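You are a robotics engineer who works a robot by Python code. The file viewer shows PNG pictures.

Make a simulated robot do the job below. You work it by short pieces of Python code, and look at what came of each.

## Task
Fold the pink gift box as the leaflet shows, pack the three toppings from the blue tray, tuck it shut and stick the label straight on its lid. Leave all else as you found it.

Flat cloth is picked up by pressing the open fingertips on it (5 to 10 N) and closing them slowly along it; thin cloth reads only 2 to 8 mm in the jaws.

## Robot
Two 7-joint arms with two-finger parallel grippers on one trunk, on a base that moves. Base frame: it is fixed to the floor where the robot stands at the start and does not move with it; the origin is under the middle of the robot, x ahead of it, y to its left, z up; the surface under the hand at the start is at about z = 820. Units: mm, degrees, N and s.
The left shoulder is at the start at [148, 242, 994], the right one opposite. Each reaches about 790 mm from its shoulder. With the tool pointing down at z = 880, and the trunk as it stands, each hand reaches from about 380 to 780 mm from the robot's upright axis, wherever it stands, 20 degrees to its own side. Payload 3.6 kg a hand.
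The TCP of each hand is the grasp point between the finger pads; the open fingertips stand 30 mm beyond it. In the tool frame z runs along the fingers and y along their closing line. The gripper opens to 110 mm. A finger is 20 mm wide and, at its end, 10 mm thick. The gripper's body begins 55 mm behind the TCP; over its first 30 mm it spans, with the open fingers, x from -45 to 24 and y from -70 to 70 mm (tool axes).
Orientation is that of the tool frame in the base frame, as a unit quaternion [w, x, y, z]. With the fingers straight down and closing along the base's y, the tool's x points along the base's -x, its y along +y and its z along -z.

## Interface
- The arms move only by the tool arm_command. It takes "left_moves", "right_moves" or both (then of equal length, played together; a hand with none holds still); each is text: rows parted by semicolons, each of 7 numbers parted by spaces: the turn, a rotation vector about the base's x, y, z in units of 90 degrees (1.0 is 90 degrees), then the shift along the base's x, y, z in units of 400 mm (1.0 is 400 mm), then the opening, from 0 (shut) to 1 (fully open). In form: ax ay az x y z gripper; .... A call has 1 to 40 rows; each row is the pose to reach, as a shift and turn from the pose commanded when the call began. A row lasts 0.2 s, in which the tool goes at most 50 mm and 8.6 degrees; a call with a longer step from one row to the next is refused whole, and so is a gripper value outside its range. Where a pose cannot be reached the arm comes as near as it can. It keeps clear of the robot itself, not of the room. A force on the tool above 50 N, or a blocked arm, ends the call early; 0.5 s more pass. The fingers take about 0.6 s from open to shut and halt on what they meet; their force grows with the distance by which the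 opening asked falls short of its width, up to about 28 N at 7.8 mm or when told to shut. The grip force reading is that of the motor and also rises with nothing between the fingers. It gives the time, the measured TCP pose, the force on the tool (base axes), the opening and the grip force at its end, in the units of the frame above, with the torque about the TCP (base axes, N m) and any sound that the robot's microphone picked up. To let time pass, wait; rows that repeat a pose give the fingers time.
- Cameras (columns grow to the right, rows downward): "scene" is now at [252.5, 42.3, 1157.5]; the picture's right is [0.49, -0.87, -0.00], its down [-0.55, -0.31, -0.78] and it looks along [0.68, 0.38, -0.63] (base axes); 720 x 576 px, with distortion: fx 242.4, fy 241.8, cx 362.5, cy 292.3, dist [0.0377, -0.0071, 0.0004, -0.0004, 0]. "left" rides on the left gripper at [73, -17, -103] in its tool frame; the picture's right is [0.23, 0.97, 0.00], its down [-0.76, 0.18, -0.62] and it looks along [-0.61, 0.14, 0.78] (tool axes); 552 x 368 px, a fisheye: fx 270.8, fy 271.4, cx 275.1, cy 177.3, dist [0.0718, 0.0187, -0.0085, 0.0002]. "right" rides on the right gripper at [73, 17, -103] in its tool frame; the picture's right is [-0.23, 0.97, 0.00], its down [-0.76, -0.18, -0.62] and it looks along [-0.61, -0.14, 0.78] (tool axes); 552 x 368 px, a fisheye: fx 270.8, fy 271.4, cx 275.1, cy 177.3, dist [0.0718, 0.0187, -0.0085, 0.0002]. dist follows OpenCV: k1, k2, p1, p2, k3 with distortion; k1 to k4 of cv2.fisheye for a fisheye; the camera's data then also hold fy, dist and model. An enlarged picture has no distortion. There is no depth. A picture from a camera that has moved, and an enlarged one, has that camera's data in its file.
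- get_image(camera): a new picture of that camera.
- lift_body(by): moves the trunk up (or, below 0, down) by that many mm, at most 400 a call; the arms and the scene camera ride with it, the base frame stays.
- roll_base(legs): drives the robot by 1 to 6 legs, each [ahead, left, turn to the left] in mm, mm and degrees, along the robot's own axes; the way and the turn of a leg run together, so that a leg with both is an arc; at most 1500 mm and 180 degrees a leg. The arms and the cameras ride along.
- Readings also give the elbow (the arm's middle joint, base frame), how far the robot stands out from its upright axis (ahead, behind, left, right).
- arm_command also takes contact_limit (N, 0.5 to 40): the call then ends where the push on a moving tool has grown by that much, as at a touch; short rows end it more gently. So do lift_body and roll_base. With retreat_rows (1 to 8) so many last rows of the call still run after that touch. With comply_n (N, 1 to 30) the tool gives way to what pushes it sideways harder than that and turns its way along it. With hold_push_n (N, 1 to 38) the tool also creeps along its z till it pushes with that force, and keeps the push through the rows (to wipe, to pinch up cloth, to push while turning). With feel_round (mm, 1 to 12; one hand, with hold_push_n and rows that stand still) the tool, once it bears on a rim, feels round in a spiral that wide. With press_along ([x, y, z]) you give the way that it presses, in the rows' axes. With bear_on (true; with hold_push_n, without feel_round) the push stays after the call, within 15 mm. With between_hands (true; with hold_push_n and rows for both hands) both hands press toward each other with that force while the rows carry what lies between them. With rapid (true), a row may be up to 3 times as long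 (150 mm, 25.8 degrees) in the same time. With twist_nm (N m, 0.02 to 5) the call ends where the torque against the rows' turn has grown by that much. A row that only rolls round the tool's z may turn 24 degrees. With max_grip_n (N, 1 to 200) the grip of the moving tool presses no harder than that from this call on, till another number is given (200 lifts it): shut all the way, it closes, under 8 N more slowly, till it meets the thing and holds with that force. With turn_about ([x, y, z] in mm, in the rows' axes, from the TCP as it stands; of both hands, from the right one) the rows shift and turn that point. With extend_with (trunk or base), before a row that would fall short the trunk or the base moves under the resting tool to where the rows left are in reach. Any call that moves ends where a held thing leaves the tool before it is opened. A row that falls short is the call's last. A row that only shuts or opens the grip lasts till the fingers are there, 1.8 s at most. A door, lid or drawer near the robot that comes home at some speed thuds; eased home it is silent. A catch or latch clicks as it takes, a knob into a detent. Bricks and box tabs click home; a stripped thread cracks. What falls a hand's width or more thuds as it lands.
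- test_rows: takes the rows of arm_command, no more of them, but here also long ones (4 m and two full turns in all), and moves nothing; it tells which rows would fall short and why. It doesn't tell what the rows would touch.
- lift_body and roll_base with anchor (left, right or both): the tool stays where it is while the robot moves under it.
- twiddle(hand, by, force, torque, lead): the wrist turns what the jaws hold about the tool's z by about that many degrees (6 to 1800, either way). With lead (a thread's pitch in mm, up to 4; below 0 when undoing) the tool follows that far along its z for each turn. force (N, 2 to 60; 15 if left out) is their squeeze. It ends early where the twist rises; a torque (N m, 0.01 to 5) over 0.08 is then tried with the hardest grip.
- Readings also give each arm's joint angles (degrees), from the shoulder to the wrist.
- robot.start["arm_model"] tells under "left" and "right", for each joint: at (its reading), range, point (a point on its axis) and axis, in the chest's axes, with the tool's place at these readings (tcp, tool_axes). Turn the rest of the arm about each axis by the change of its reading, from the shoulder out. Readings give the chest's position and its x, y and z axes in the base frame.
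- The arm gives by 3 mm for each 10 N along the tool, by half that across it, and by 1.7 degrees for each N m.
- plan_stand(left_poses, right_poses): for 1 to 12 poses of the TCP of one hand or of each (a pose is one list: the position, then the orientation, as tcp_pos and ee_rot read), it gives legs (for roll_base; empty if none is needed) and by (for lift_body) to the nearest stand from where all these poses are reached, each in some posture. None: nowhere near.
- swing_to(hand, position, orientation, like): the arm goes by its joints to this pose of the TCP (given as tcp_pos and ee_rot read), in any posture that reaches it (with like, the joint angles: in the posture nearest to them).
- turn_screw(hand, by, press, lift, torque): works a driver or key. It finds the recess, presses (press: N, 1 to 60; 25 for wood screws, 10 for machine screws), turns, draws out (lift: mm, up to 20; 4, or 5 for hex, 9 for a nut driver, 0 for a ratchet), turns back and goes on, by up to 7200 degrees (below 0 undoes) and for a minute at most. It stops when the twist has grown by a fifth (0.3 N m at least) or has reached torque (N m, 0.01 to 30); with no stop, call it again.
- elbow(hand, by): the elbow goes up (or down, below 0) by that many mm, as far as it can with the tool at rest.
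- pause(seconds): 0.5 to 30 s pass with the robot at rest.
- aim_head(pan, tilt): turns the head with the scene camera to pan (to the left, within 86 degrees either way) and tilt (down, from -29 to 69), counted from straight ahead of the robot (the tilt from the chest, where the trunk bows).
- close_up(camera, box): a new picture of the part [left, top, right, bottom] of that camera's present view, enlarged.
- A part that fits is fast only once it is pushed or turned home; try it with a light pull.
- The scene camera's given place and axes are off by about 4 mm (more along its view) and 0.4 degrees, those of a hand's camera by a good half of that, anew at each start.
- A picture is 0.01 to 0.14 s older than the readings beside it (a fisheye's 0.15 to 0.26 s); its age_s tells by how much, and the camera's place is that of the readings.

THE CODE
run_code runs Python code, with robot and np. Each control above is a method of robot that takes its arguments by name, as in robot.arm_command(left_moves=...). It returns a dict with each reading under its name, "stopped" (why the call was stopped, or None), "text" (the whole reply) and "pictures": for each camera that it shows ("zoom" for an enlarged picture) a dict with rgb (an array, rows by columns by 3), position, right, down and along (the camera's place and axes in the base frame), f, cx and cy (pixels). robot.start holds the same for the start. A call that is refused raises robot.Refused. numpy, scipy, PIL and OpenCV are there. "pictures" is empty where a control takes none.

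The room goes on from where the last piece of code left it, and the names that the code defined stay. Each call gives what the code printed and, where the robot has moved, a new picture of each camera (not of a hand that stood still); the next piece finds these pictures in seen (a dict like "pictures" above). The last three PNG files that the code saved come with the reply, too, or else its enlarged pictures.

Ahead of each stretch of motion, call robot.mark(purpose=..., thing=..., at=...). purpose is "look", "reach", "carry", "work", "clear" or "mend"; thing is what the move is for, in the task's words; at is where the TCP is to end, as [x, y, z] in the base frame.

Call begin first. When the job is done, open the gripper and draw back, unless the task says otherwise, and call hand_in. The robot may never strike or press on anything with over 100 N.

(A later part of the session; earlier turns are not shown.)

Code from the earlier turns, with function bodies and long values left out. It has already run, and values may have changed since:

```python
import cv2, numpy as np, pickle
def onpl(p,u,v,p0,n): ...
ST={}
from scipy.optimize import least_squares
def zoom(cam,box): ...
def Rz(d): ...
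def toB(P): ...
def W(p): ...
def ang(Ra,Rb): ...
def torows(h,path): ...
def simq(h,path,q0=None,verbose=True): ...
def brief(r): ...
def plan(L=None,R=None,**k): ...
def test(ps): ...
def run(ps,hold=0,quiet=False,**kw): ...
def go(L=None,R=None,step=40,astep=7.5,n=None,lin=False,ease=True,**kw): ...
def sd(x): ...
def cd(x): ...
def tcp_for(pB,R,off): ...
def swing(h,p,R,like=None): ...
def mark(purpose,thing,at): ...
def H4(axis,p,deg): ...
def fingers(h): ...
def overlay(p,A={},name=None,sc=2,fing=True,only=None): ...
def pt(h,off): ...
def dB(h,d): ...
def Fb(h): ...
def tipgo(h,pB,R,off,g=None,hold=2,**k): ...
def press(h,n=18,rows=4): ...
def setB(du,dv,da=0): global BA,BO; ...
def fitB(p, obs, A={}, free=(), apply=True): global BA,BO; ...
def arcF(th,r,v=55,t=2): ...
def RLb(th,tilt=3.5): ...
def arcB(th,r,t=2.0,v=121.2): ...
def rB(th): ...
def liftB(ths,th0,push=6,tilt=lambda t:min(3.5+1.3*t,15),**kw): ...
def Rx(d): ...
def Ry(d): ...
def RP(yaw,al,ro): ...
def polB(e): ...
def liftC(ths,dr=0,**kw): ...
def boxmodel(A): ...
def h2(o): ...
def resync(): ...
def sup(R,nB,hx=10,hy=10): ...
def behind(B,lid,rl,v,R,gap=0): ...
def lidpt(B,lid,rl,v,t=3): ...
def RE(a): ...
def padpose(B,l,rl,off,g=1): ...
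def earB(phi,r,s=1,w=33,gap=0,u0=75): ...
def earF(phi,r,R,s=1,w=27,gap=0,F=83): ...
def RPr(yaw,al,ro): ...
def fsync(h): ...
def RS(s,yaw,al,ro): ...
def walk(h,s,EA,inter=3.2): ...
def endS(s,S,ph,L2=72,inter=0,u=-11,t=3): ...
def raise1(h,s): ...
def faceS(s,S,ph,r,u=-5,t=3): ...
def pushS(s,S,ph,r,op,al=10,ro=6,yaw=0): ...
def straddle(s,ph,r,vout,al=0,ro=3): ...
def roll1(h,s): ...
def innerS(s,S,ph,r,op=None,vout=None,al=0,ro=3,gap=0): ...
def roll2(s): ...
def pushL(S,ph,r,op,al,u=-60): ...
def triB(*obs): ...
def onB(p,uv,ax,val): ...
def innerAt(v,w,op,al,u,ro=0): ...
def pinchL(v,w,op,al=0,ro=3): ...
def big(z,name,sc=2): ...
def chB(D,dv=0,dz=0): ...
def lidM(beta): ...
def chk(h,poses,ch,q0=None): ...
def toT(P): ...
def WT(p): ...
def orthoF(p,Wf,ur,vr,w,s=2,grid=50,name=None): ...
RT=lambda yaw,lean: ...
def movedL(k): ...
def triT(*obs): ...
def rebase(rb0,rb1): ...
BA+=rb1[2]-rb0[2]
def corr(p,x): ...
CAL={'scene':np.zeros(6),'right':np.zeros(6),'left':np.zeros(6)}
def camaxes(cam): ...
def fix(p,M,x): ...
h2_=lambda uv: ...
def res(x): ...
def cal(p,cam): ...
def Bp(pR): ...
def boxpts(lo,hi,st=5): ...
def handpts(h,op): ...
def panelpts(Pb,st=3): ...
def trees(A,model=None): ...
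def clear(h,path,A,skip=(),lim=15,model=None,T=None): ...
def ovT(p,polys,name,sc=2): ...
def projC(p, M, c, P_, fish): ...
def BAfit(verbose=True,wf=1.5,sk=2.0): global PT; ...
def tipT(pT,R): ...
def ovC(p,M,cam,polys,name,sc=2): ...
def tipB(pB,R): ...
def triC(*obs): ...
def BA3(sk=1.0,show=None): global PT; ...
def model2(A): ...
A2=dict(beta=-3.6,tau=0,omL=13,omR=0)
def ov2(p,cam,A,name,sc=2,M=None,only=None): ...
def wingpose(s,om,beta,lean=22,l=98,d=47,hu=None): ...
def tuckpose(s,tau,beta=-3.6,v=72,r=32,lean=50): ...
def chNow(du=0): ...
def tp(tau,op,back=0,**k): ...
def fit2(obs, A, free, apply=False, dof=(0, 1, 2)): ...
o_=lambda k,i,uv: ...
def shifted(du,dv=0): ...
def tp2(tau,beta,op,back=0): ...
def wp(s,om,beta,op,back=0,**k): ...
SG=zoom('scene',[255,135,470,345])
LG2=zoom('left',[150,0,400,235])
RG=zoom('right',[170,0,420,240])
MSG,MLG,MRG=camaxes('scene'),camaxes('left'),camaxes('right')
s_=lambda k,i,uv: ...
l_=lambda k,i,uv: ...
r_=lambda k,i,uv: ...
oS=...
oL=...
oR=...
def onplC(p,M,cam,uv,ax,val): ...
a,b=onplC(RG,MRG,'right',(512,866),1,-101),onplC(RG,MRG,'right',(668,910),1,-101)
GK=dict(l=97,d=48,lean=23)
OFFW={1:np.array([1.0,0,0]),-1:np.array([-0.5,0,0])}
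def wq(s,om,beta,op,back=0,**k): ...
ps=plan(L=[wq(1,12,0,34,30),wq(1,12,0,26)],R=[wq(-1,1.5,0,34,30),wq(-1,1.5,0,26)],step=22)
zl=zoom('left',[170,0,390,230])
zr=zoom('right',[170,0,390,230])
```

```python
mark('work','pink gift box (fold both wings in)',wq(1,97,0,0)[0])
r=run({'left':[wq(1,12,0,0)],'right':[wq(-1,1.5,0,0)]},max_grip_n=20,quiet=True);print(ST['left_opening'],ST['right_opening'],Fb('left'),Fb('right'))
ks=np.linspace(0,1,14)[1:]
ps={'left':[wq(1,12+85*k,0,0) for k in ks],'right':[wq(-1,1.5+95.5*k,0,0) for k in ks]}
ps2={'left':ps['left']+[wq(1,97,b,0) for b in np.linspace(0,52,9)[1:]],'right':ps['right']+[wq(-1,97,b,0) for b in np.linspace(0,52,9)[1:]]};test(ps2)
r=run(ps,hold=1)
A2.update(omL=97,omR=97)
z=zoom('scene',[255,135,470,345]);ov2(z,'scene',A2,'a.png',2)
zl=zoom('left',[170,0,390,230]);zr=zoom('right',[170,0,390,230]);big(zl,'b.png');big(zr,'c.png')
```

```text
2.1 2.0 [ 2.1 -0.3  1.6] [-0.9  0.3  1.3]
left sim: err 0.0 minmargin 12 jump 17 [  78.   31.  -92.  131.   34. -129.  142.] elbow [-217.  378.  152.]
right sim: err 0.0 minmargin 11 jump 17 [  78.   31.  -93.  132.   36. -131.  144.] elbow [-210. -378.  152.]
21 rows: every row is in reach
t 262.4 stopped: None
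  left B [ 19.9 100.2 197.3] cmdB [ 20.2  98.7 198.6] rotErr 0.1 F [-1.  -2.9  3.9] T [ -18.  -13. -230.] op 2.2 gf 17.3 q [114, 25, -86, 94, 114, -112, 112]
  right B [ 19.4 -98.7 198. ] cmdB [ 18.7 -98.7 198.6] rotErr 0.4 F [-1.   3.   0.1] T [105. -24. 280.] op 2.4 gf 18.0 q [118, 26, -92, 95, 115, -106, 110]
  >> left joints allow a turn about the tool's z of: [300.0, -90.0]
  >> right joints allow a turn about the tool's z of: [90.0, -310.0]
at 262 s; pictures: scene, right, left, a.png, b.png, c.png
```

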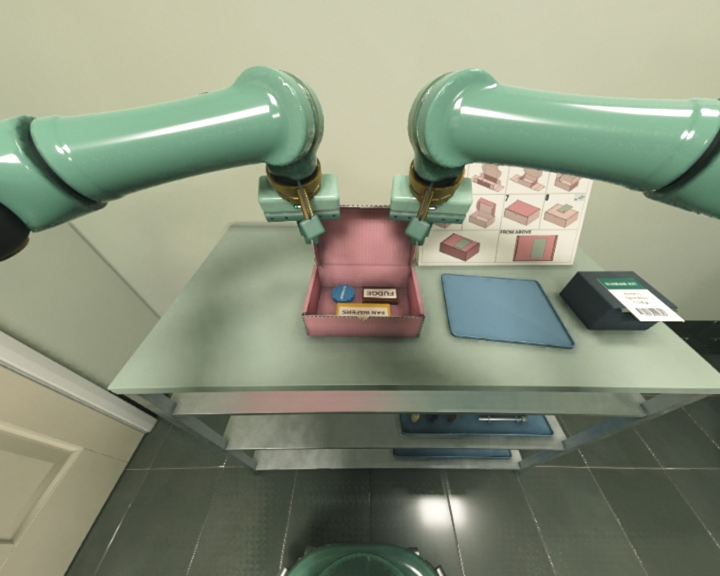

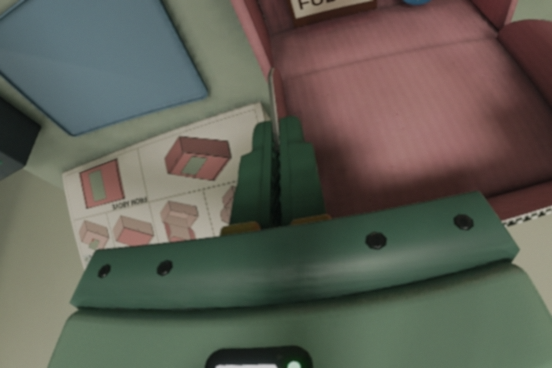

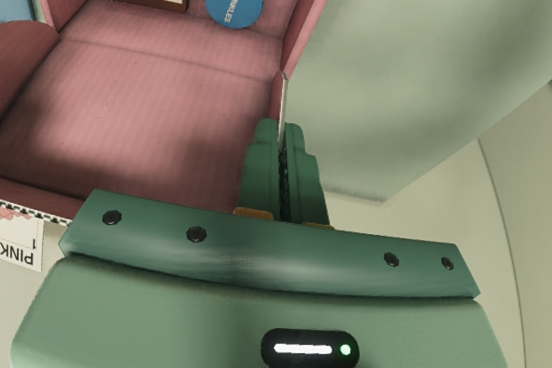

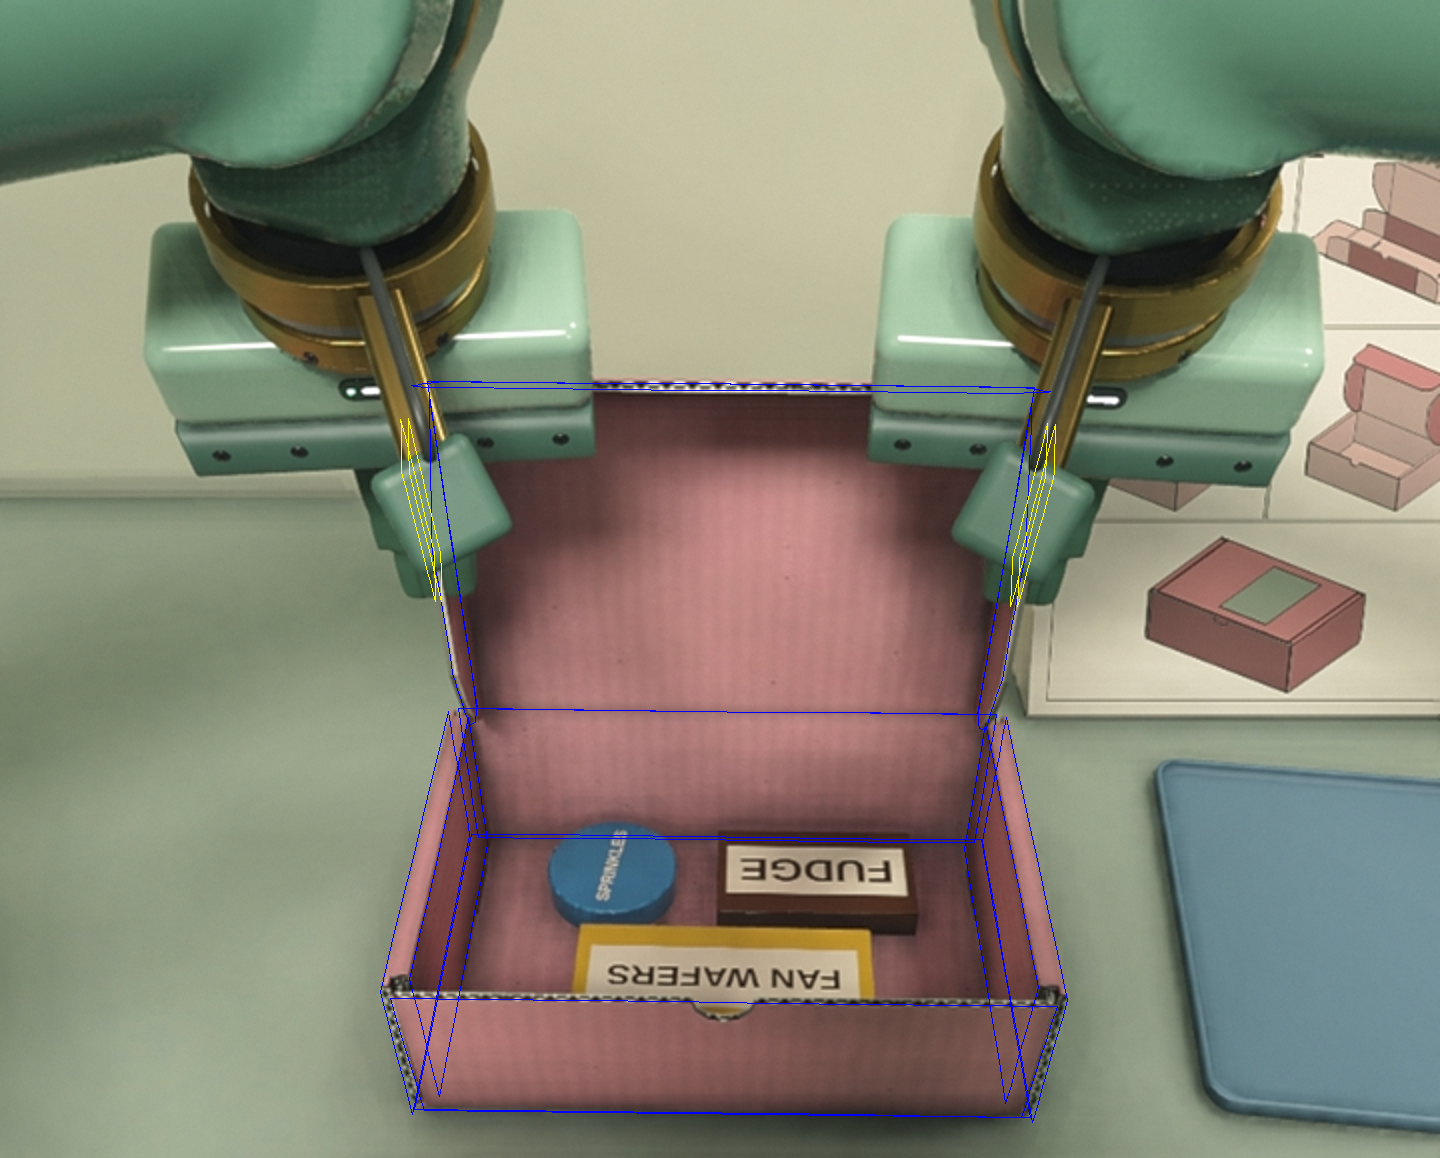

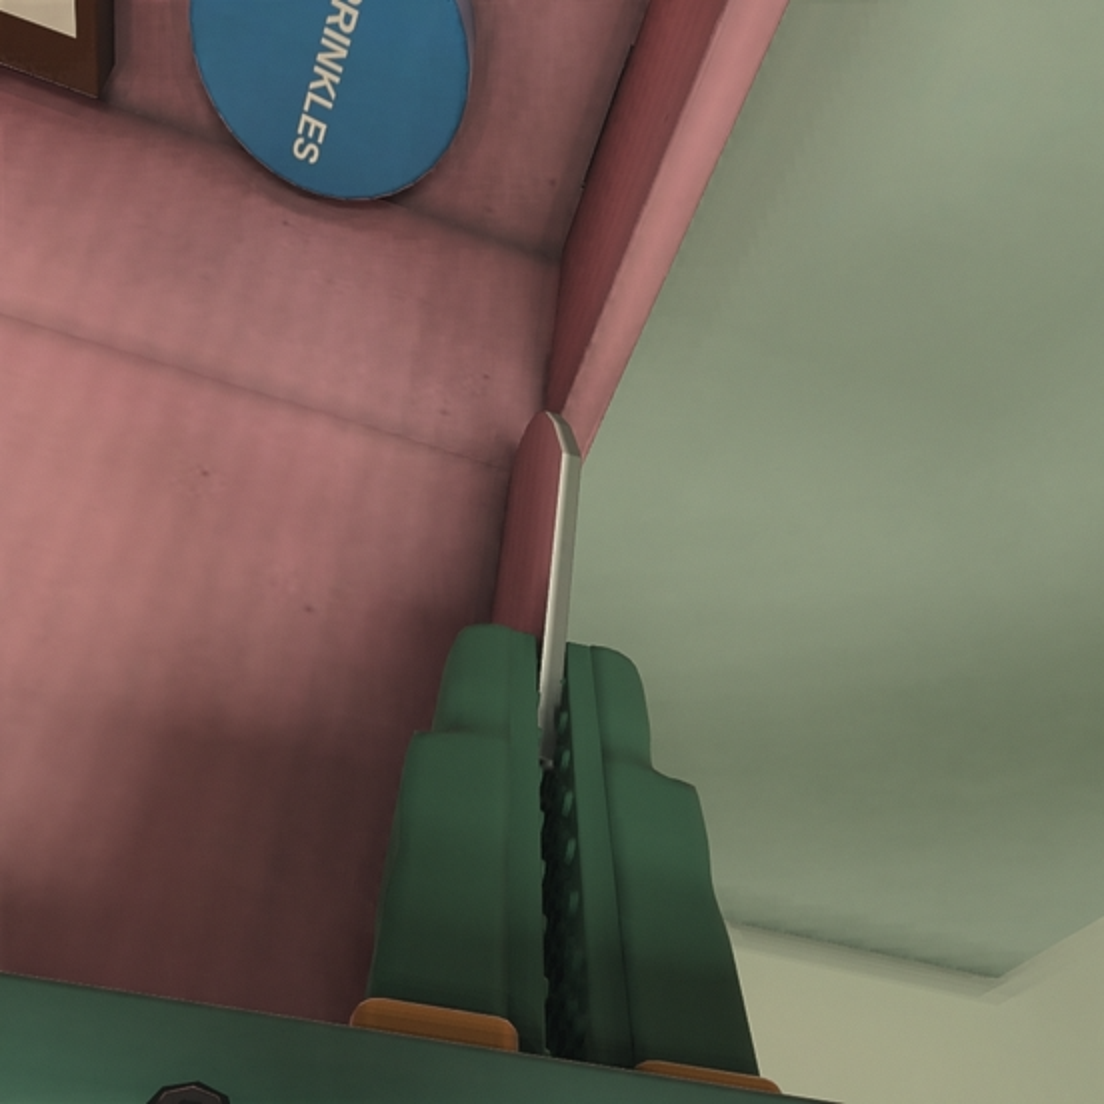

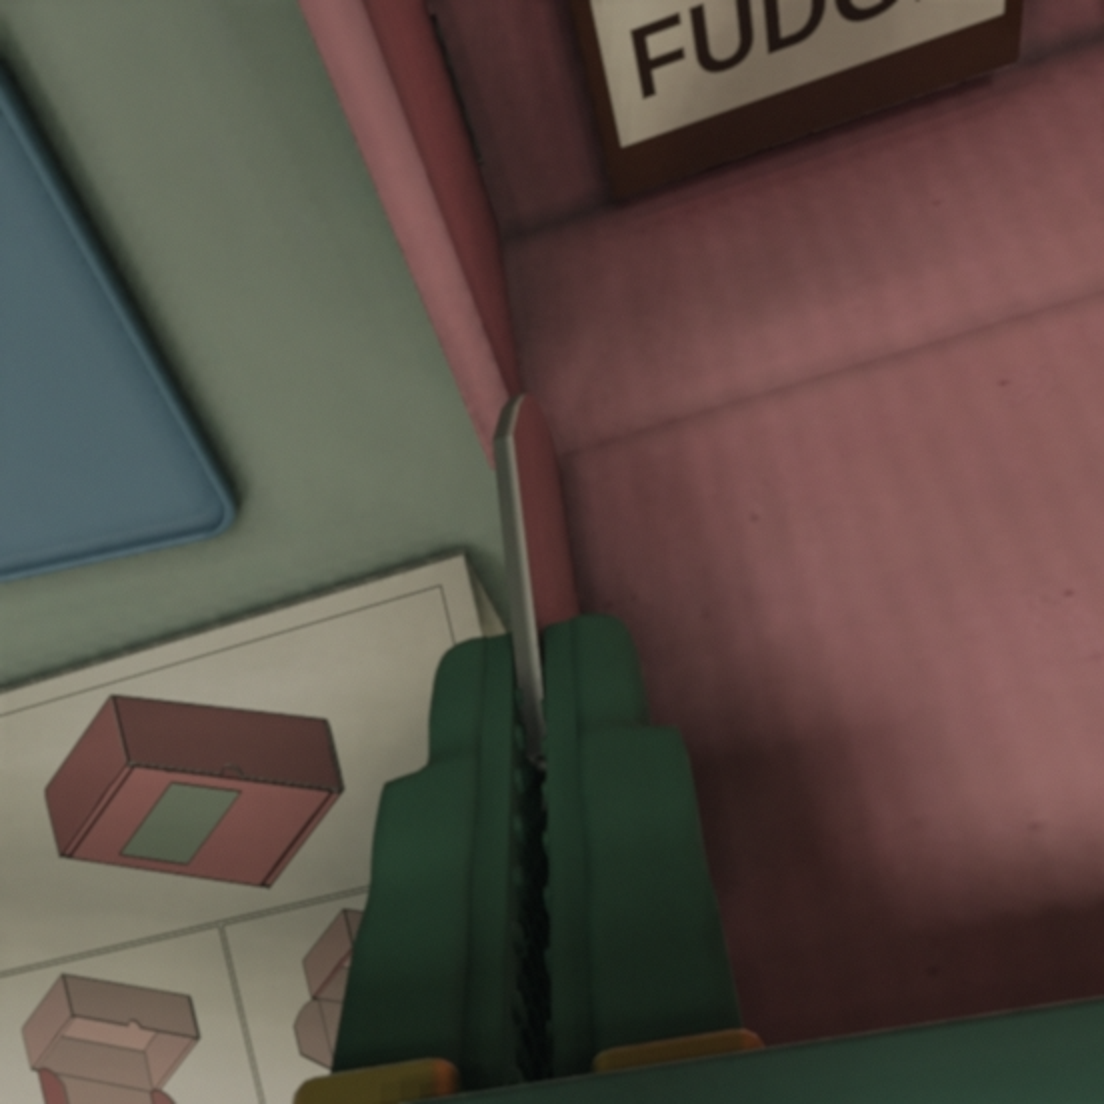

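```python
OFFW={1:np.array([1.0,-1.0,0.4]),-1:np.array([-0.5,1.0,0])}
bs=[4,10,16,21,26]
mark('work','pink gift box (close the lid, wings inside)',wq(1,97,52,0)[0])
r=run({'left':[wq(1,97,b,0) for b in bs],'right':[wq(-1,97,b,0) for b in bs]},hold=1)
A2.update(beta=26)
zl=zoom('left',[220,0,350,130]);zr=zoom('right',[200,0,330,130]);big(zl,'b.png',1);big(zr,'c.png',1)
z=zoom('scene',[255,135,470,345]);ov2(z,'scene',A2,'a.png',2)
```

```text
t 264.0 stopped: None
  left B [-28.3  99.4 159.7] cmdB [-28.4  97.7 160.4] rotErr 0.3 F [ 0.7 -1.1 -1. ] T [  62.  -72. -110.] op 2.4 gf 16.7 q [109, 31, -94, 124, 82, -112, 137]
  right B [-28.7 -98.1 160.2] cmdB [-29.9 -97.7 160. ] rotErr 0.4 F [-0.2  0.1  1.3] T [-65.  91.  60.] op 2.2 gf 18.3 q [116, 30, -101, 124, 82, -107, 140]
  >> left joints allow a turn about the tool's z of: [310.0, -30.0]
  >> right joints allow a turn about the tool's z of: [30.0, -320.0]
at 264 s; pictures: scene, right, left, b.png, c.png, a.png
```

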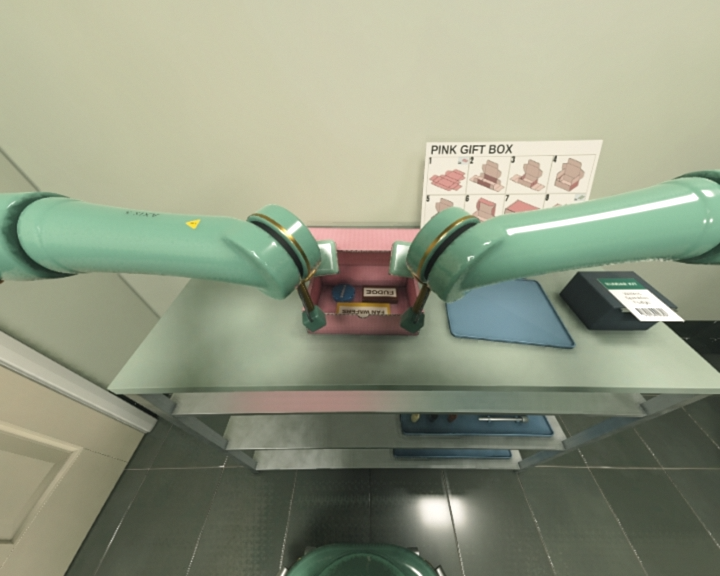

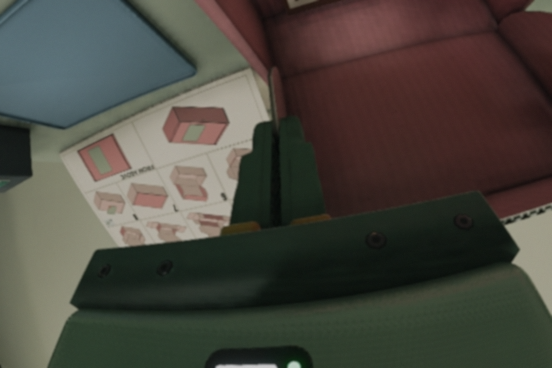

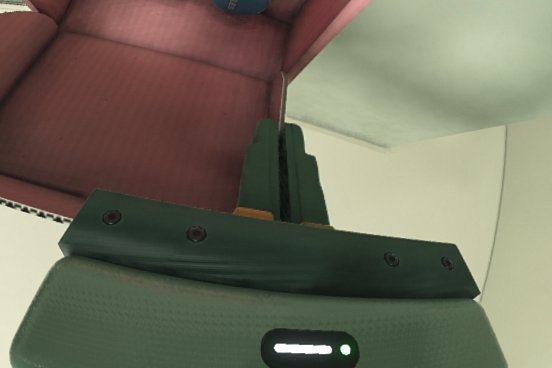

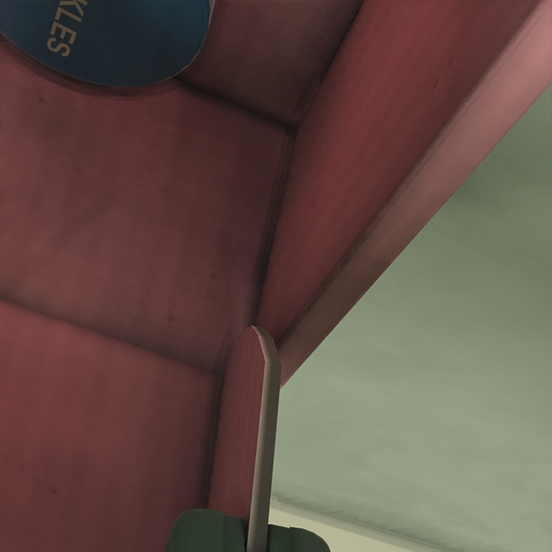

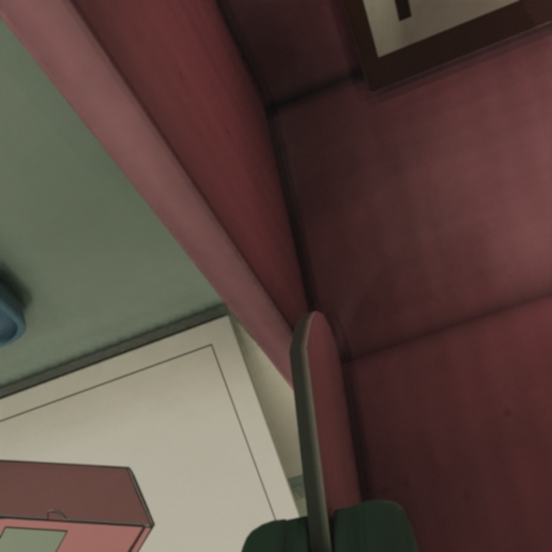

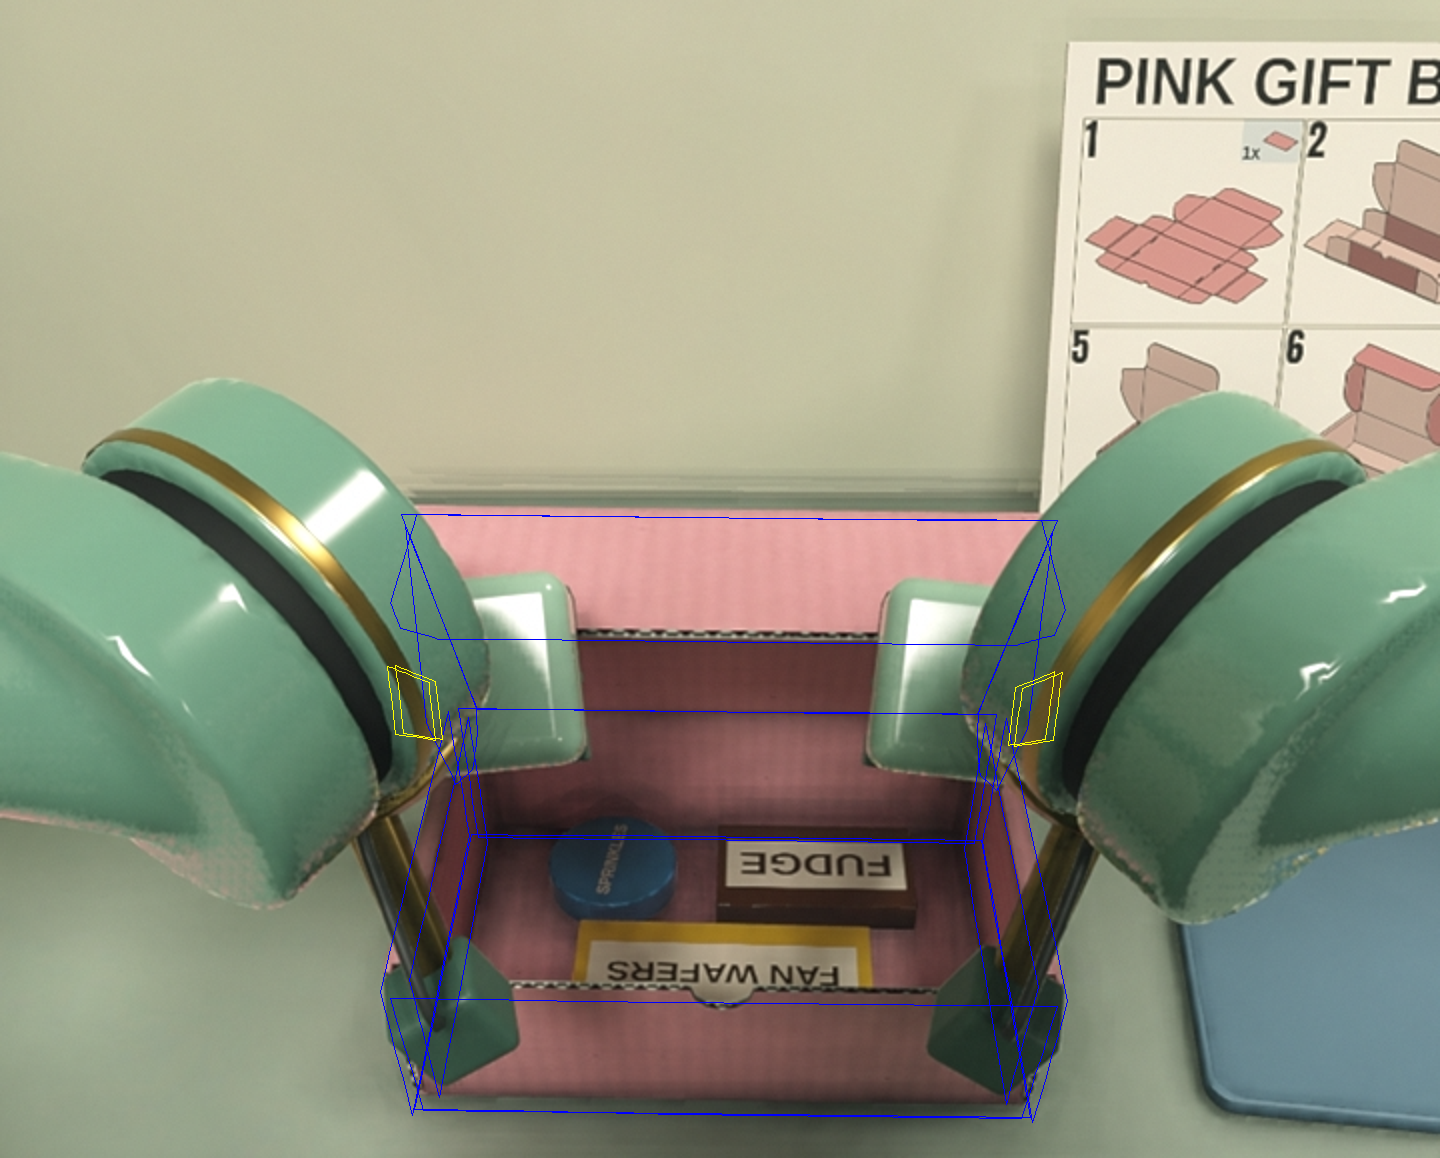

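```python
bs=[31,37,43,48.5,53]
ps={'left':[wq(1,96,b,0) for b in bs],'right':[wq(-1,96,b,0) for b in bs]};test(ps)
r=run(ps,hold=1)
A2.update(beta=53,omL=96,omR=96)
z=zoom('scene',[255,175,470,385]);ov2(z,'scene',A2,'a.png',2)
```

```text
left sim: err 0.0 minmargin 12 jump 14 [  73.   31.  -89.  131.   28. -126.  136.] elbow [-228.  380.  133.]
right sim: err 0.0 minmargin 11 jump 14 [  75.   31.  -91.  132.   31. -129.  140.] elbow [-218. -379.  139.]
5 rows: every row is in reach
t 266.0 stopped: None
  left B [-56.8 100.9 101. ] cmdB [-55.8  98.8 102. ] rotErr 0.2 F [ 0.2 -2.8  0.4] T [  92.   -6. -210.] op 2.4 gf 17.0 q [90, 30, -105, 132, 41, -131, 155]
  right B [-58.4 -98.6 101.7] cmdB [-57.3 -98.8 101.6] rotErr 0.3 F [-1.7  3.4  2.2] T [-184.   12.  150.] op 2.2 gf 17.6 q [95, 28, -110, 132, 47, -135, 163]
  >> left joints allow a turn about the tool's z of: [360.0, -120.0]
  >> right joints allow a turn about the tool's z of: [120.0, -360.0]
at 266 s; pictures: scene, right, left, a.png
```

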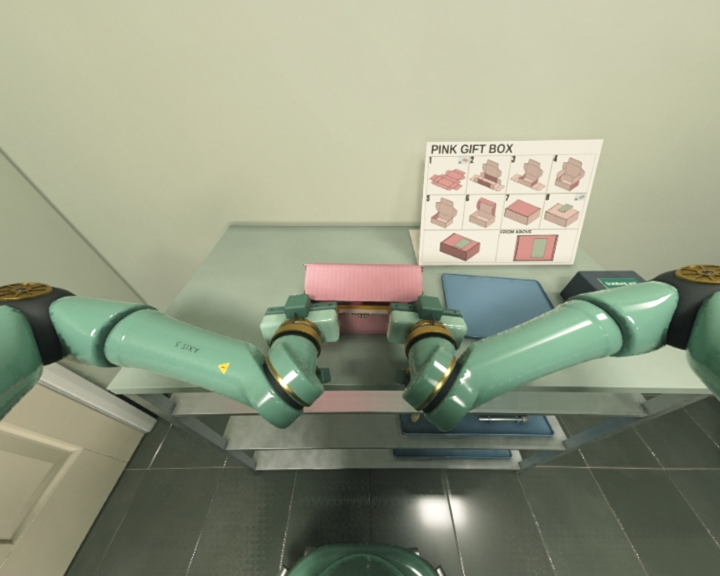

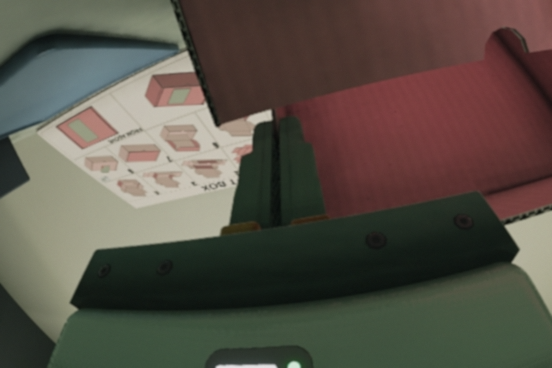

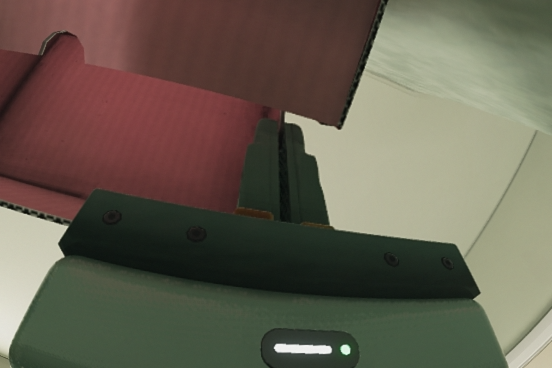

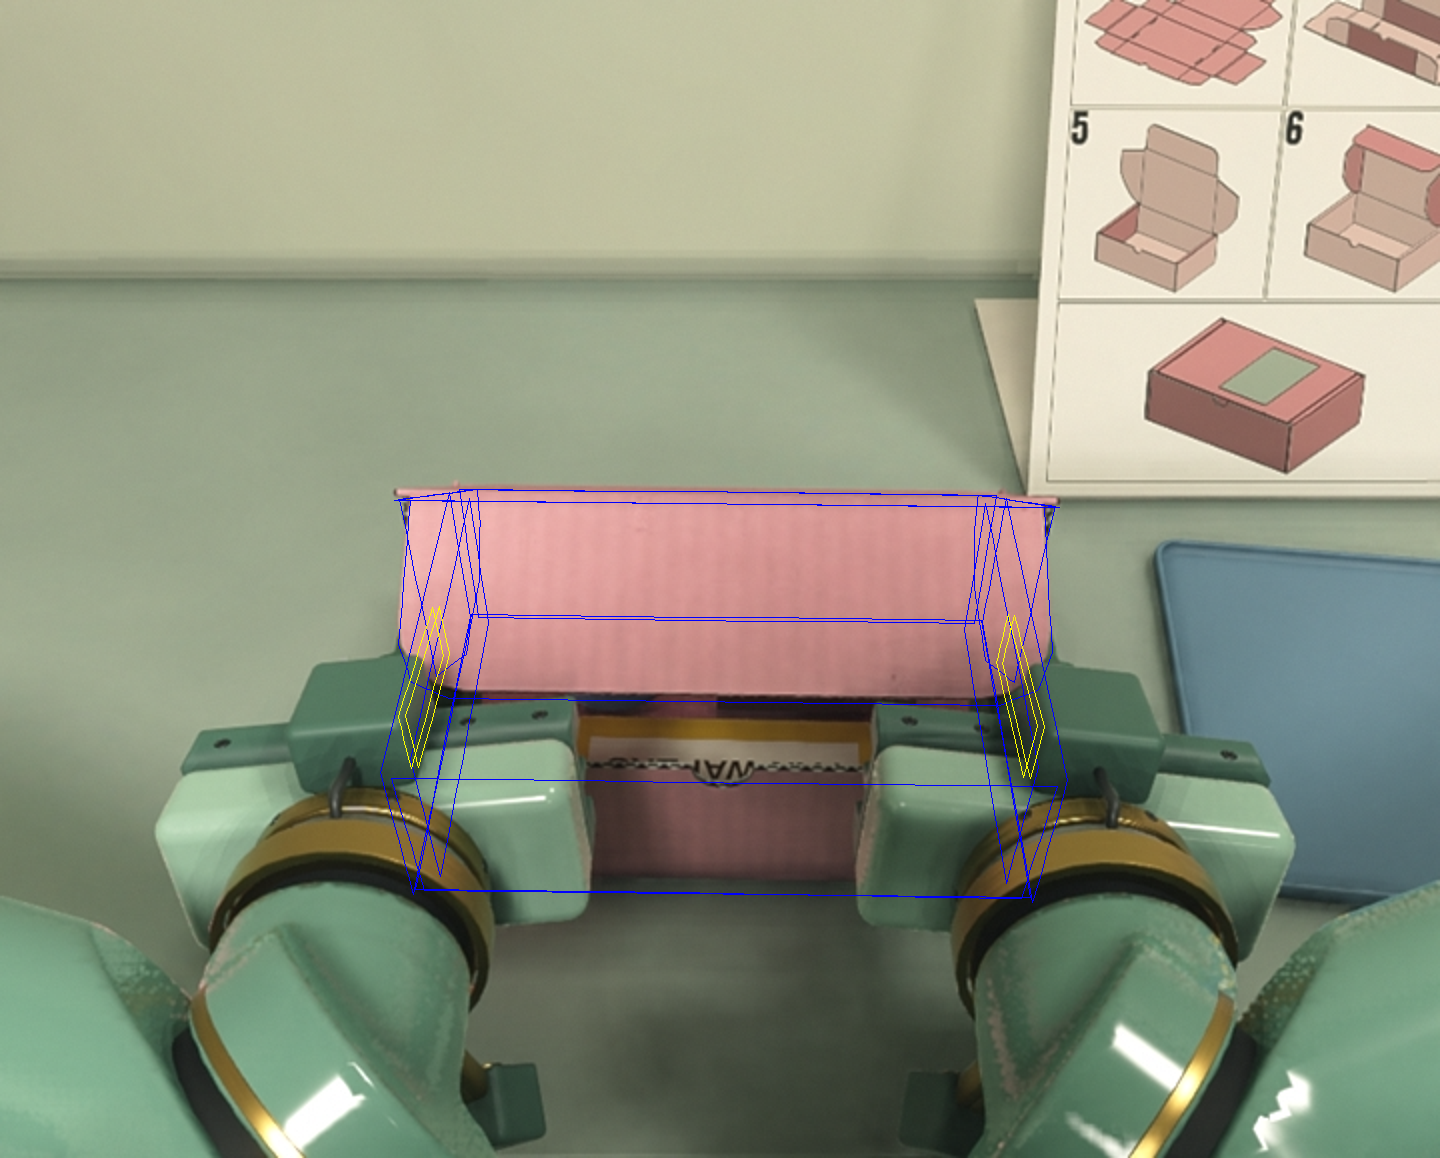

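```python
mark('clear','pink gift box (wings)',wq(1,90,53,18)[0])
r=run({'left':[wq(1,91,53.5,0),wq(1,90,53.5,10),wq(1,89,53.5,20)],'right':[wq(-1,91,53.5,0),wq(-1,90,53.5,10),wq(-1,89,53.5,20)]},hold=1,max_grip_n=200)
A2.update(omL=89,omR=89)
z=zoom('scene',[255,175,470,385]);ov2(z,'scene',A2,'a.png',2)
```

```text
t 267.4 stopped: None
  left B [-57.3 107.3 100.6] cmdB [-56.2 106.  100.5] rotErr 0.2 F [-0.6  0.7 -0.2] T [61. -1.  0.] op 19.6 gf 0.0 q [91, 33, -108, 133, 35, -125, 146]
  right B [ -57.1 -105.5   99.1] cmdB [ -57.7 -106.   100.1] rotErr 0.2 F [-0.1  0.2  0.3] T [  4.  41. -10.] op 19.8 gf 0.1 q [93, 32, -110, 133, 38, -128, 150]
  >> left joints allow a turn about the tool's z of: [360.0, -130.0]
  >> right joints allow a turn about the tool's z of: [130.0, -360.0]
at 267 s; pictures: scene, right, left, a.png
```

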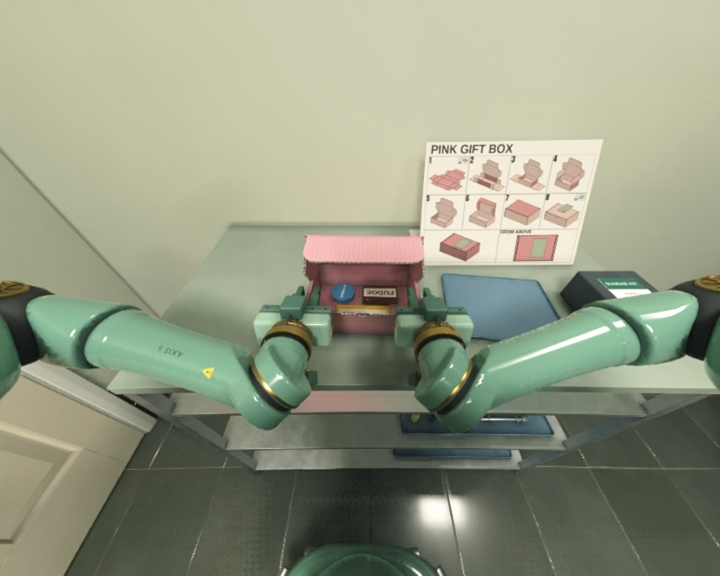

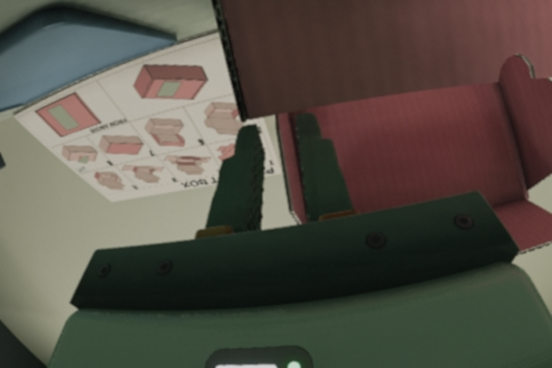

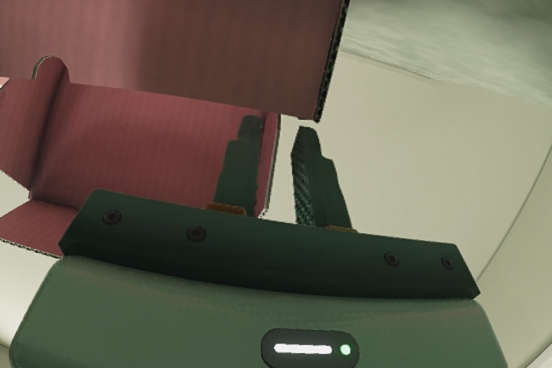

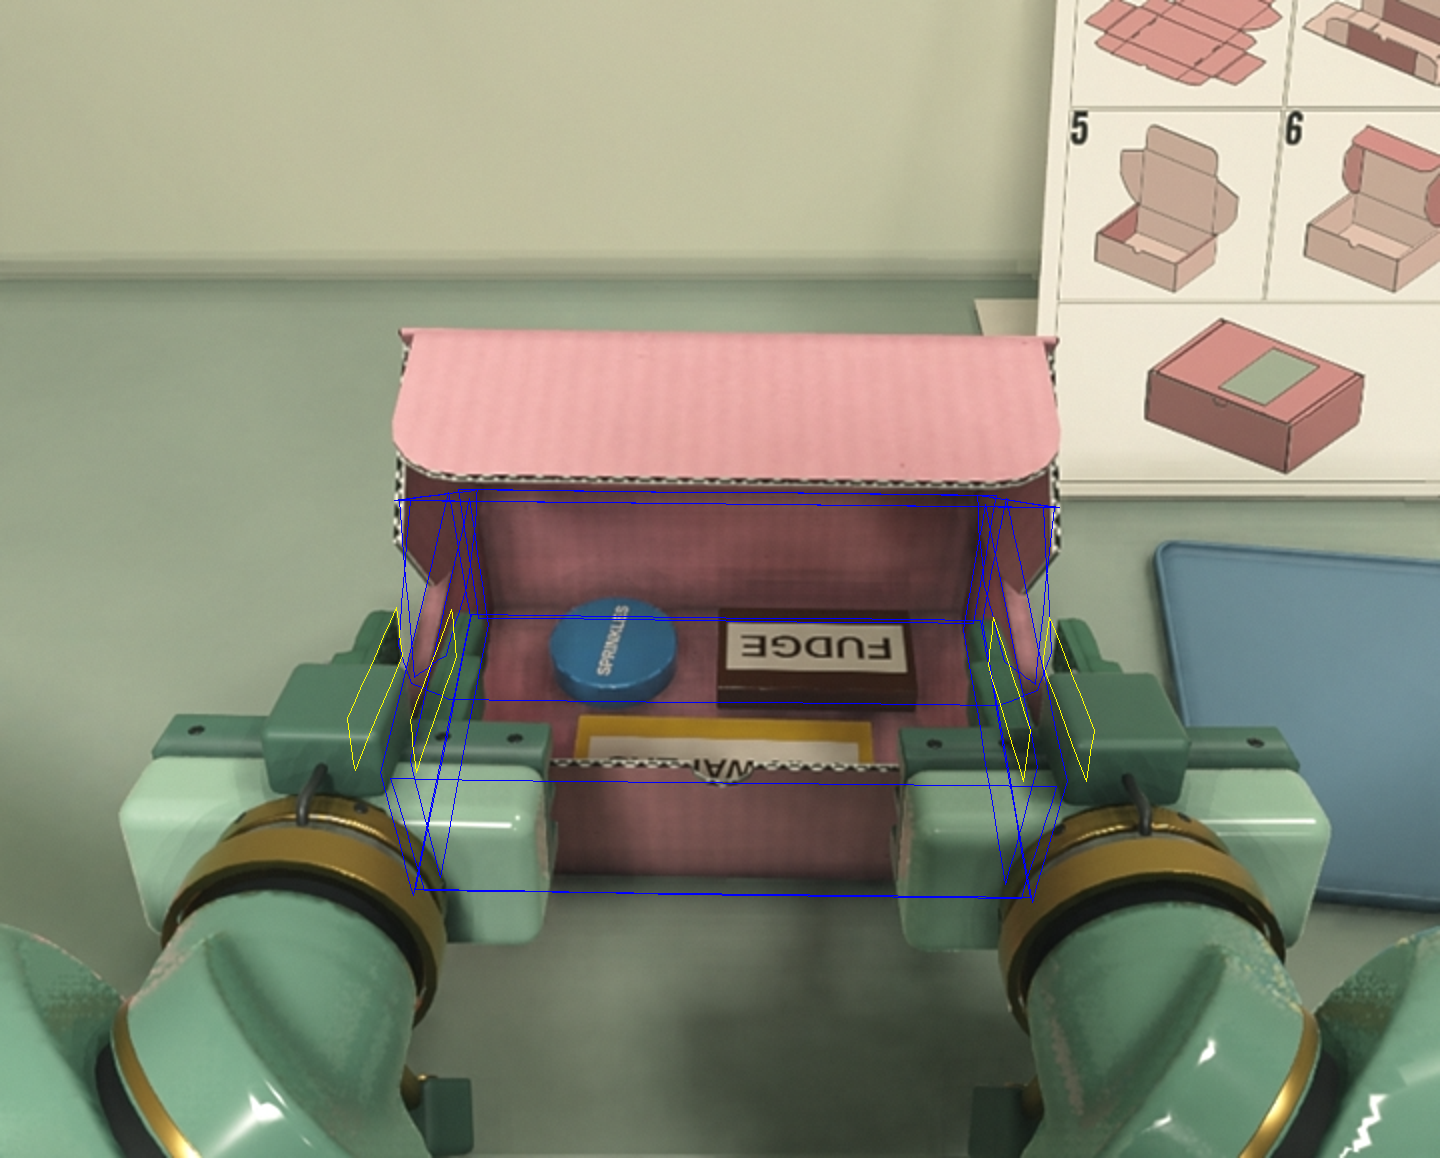

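```python
za=zoom('scene',[290,230,350,300]);zb=zoom('scene',[380,230,440,300]);big(za,'a.png');big(zb,'b.png')
Mz=camaxes('scene');o_=lambda k,i,uv:(z,Mz,'scene',k,i,uv)
x=fit2([o_('lid',2,(400,333)),o_('lid',1,(1057,342)),o_('WL',4,(398,540)),o_('WR',4,(1057,548)),o_('tuck',4,(438,476)),o_('tuck',3,(1015,483))],dict(A2,beta=33),['beta','omL','omR','tau'],dof=())
```

```text
shift [ 0.  0. -0. -0.] {'beta': 31.4, 'omL': 87.8, 'omR': 87.2, 'tau': 65.3} res [-1, 0, 1, -1, 0, 1, 0, 0, 0, 0, 0, 0]
at 267 s; pictures: a.png, b.png
```

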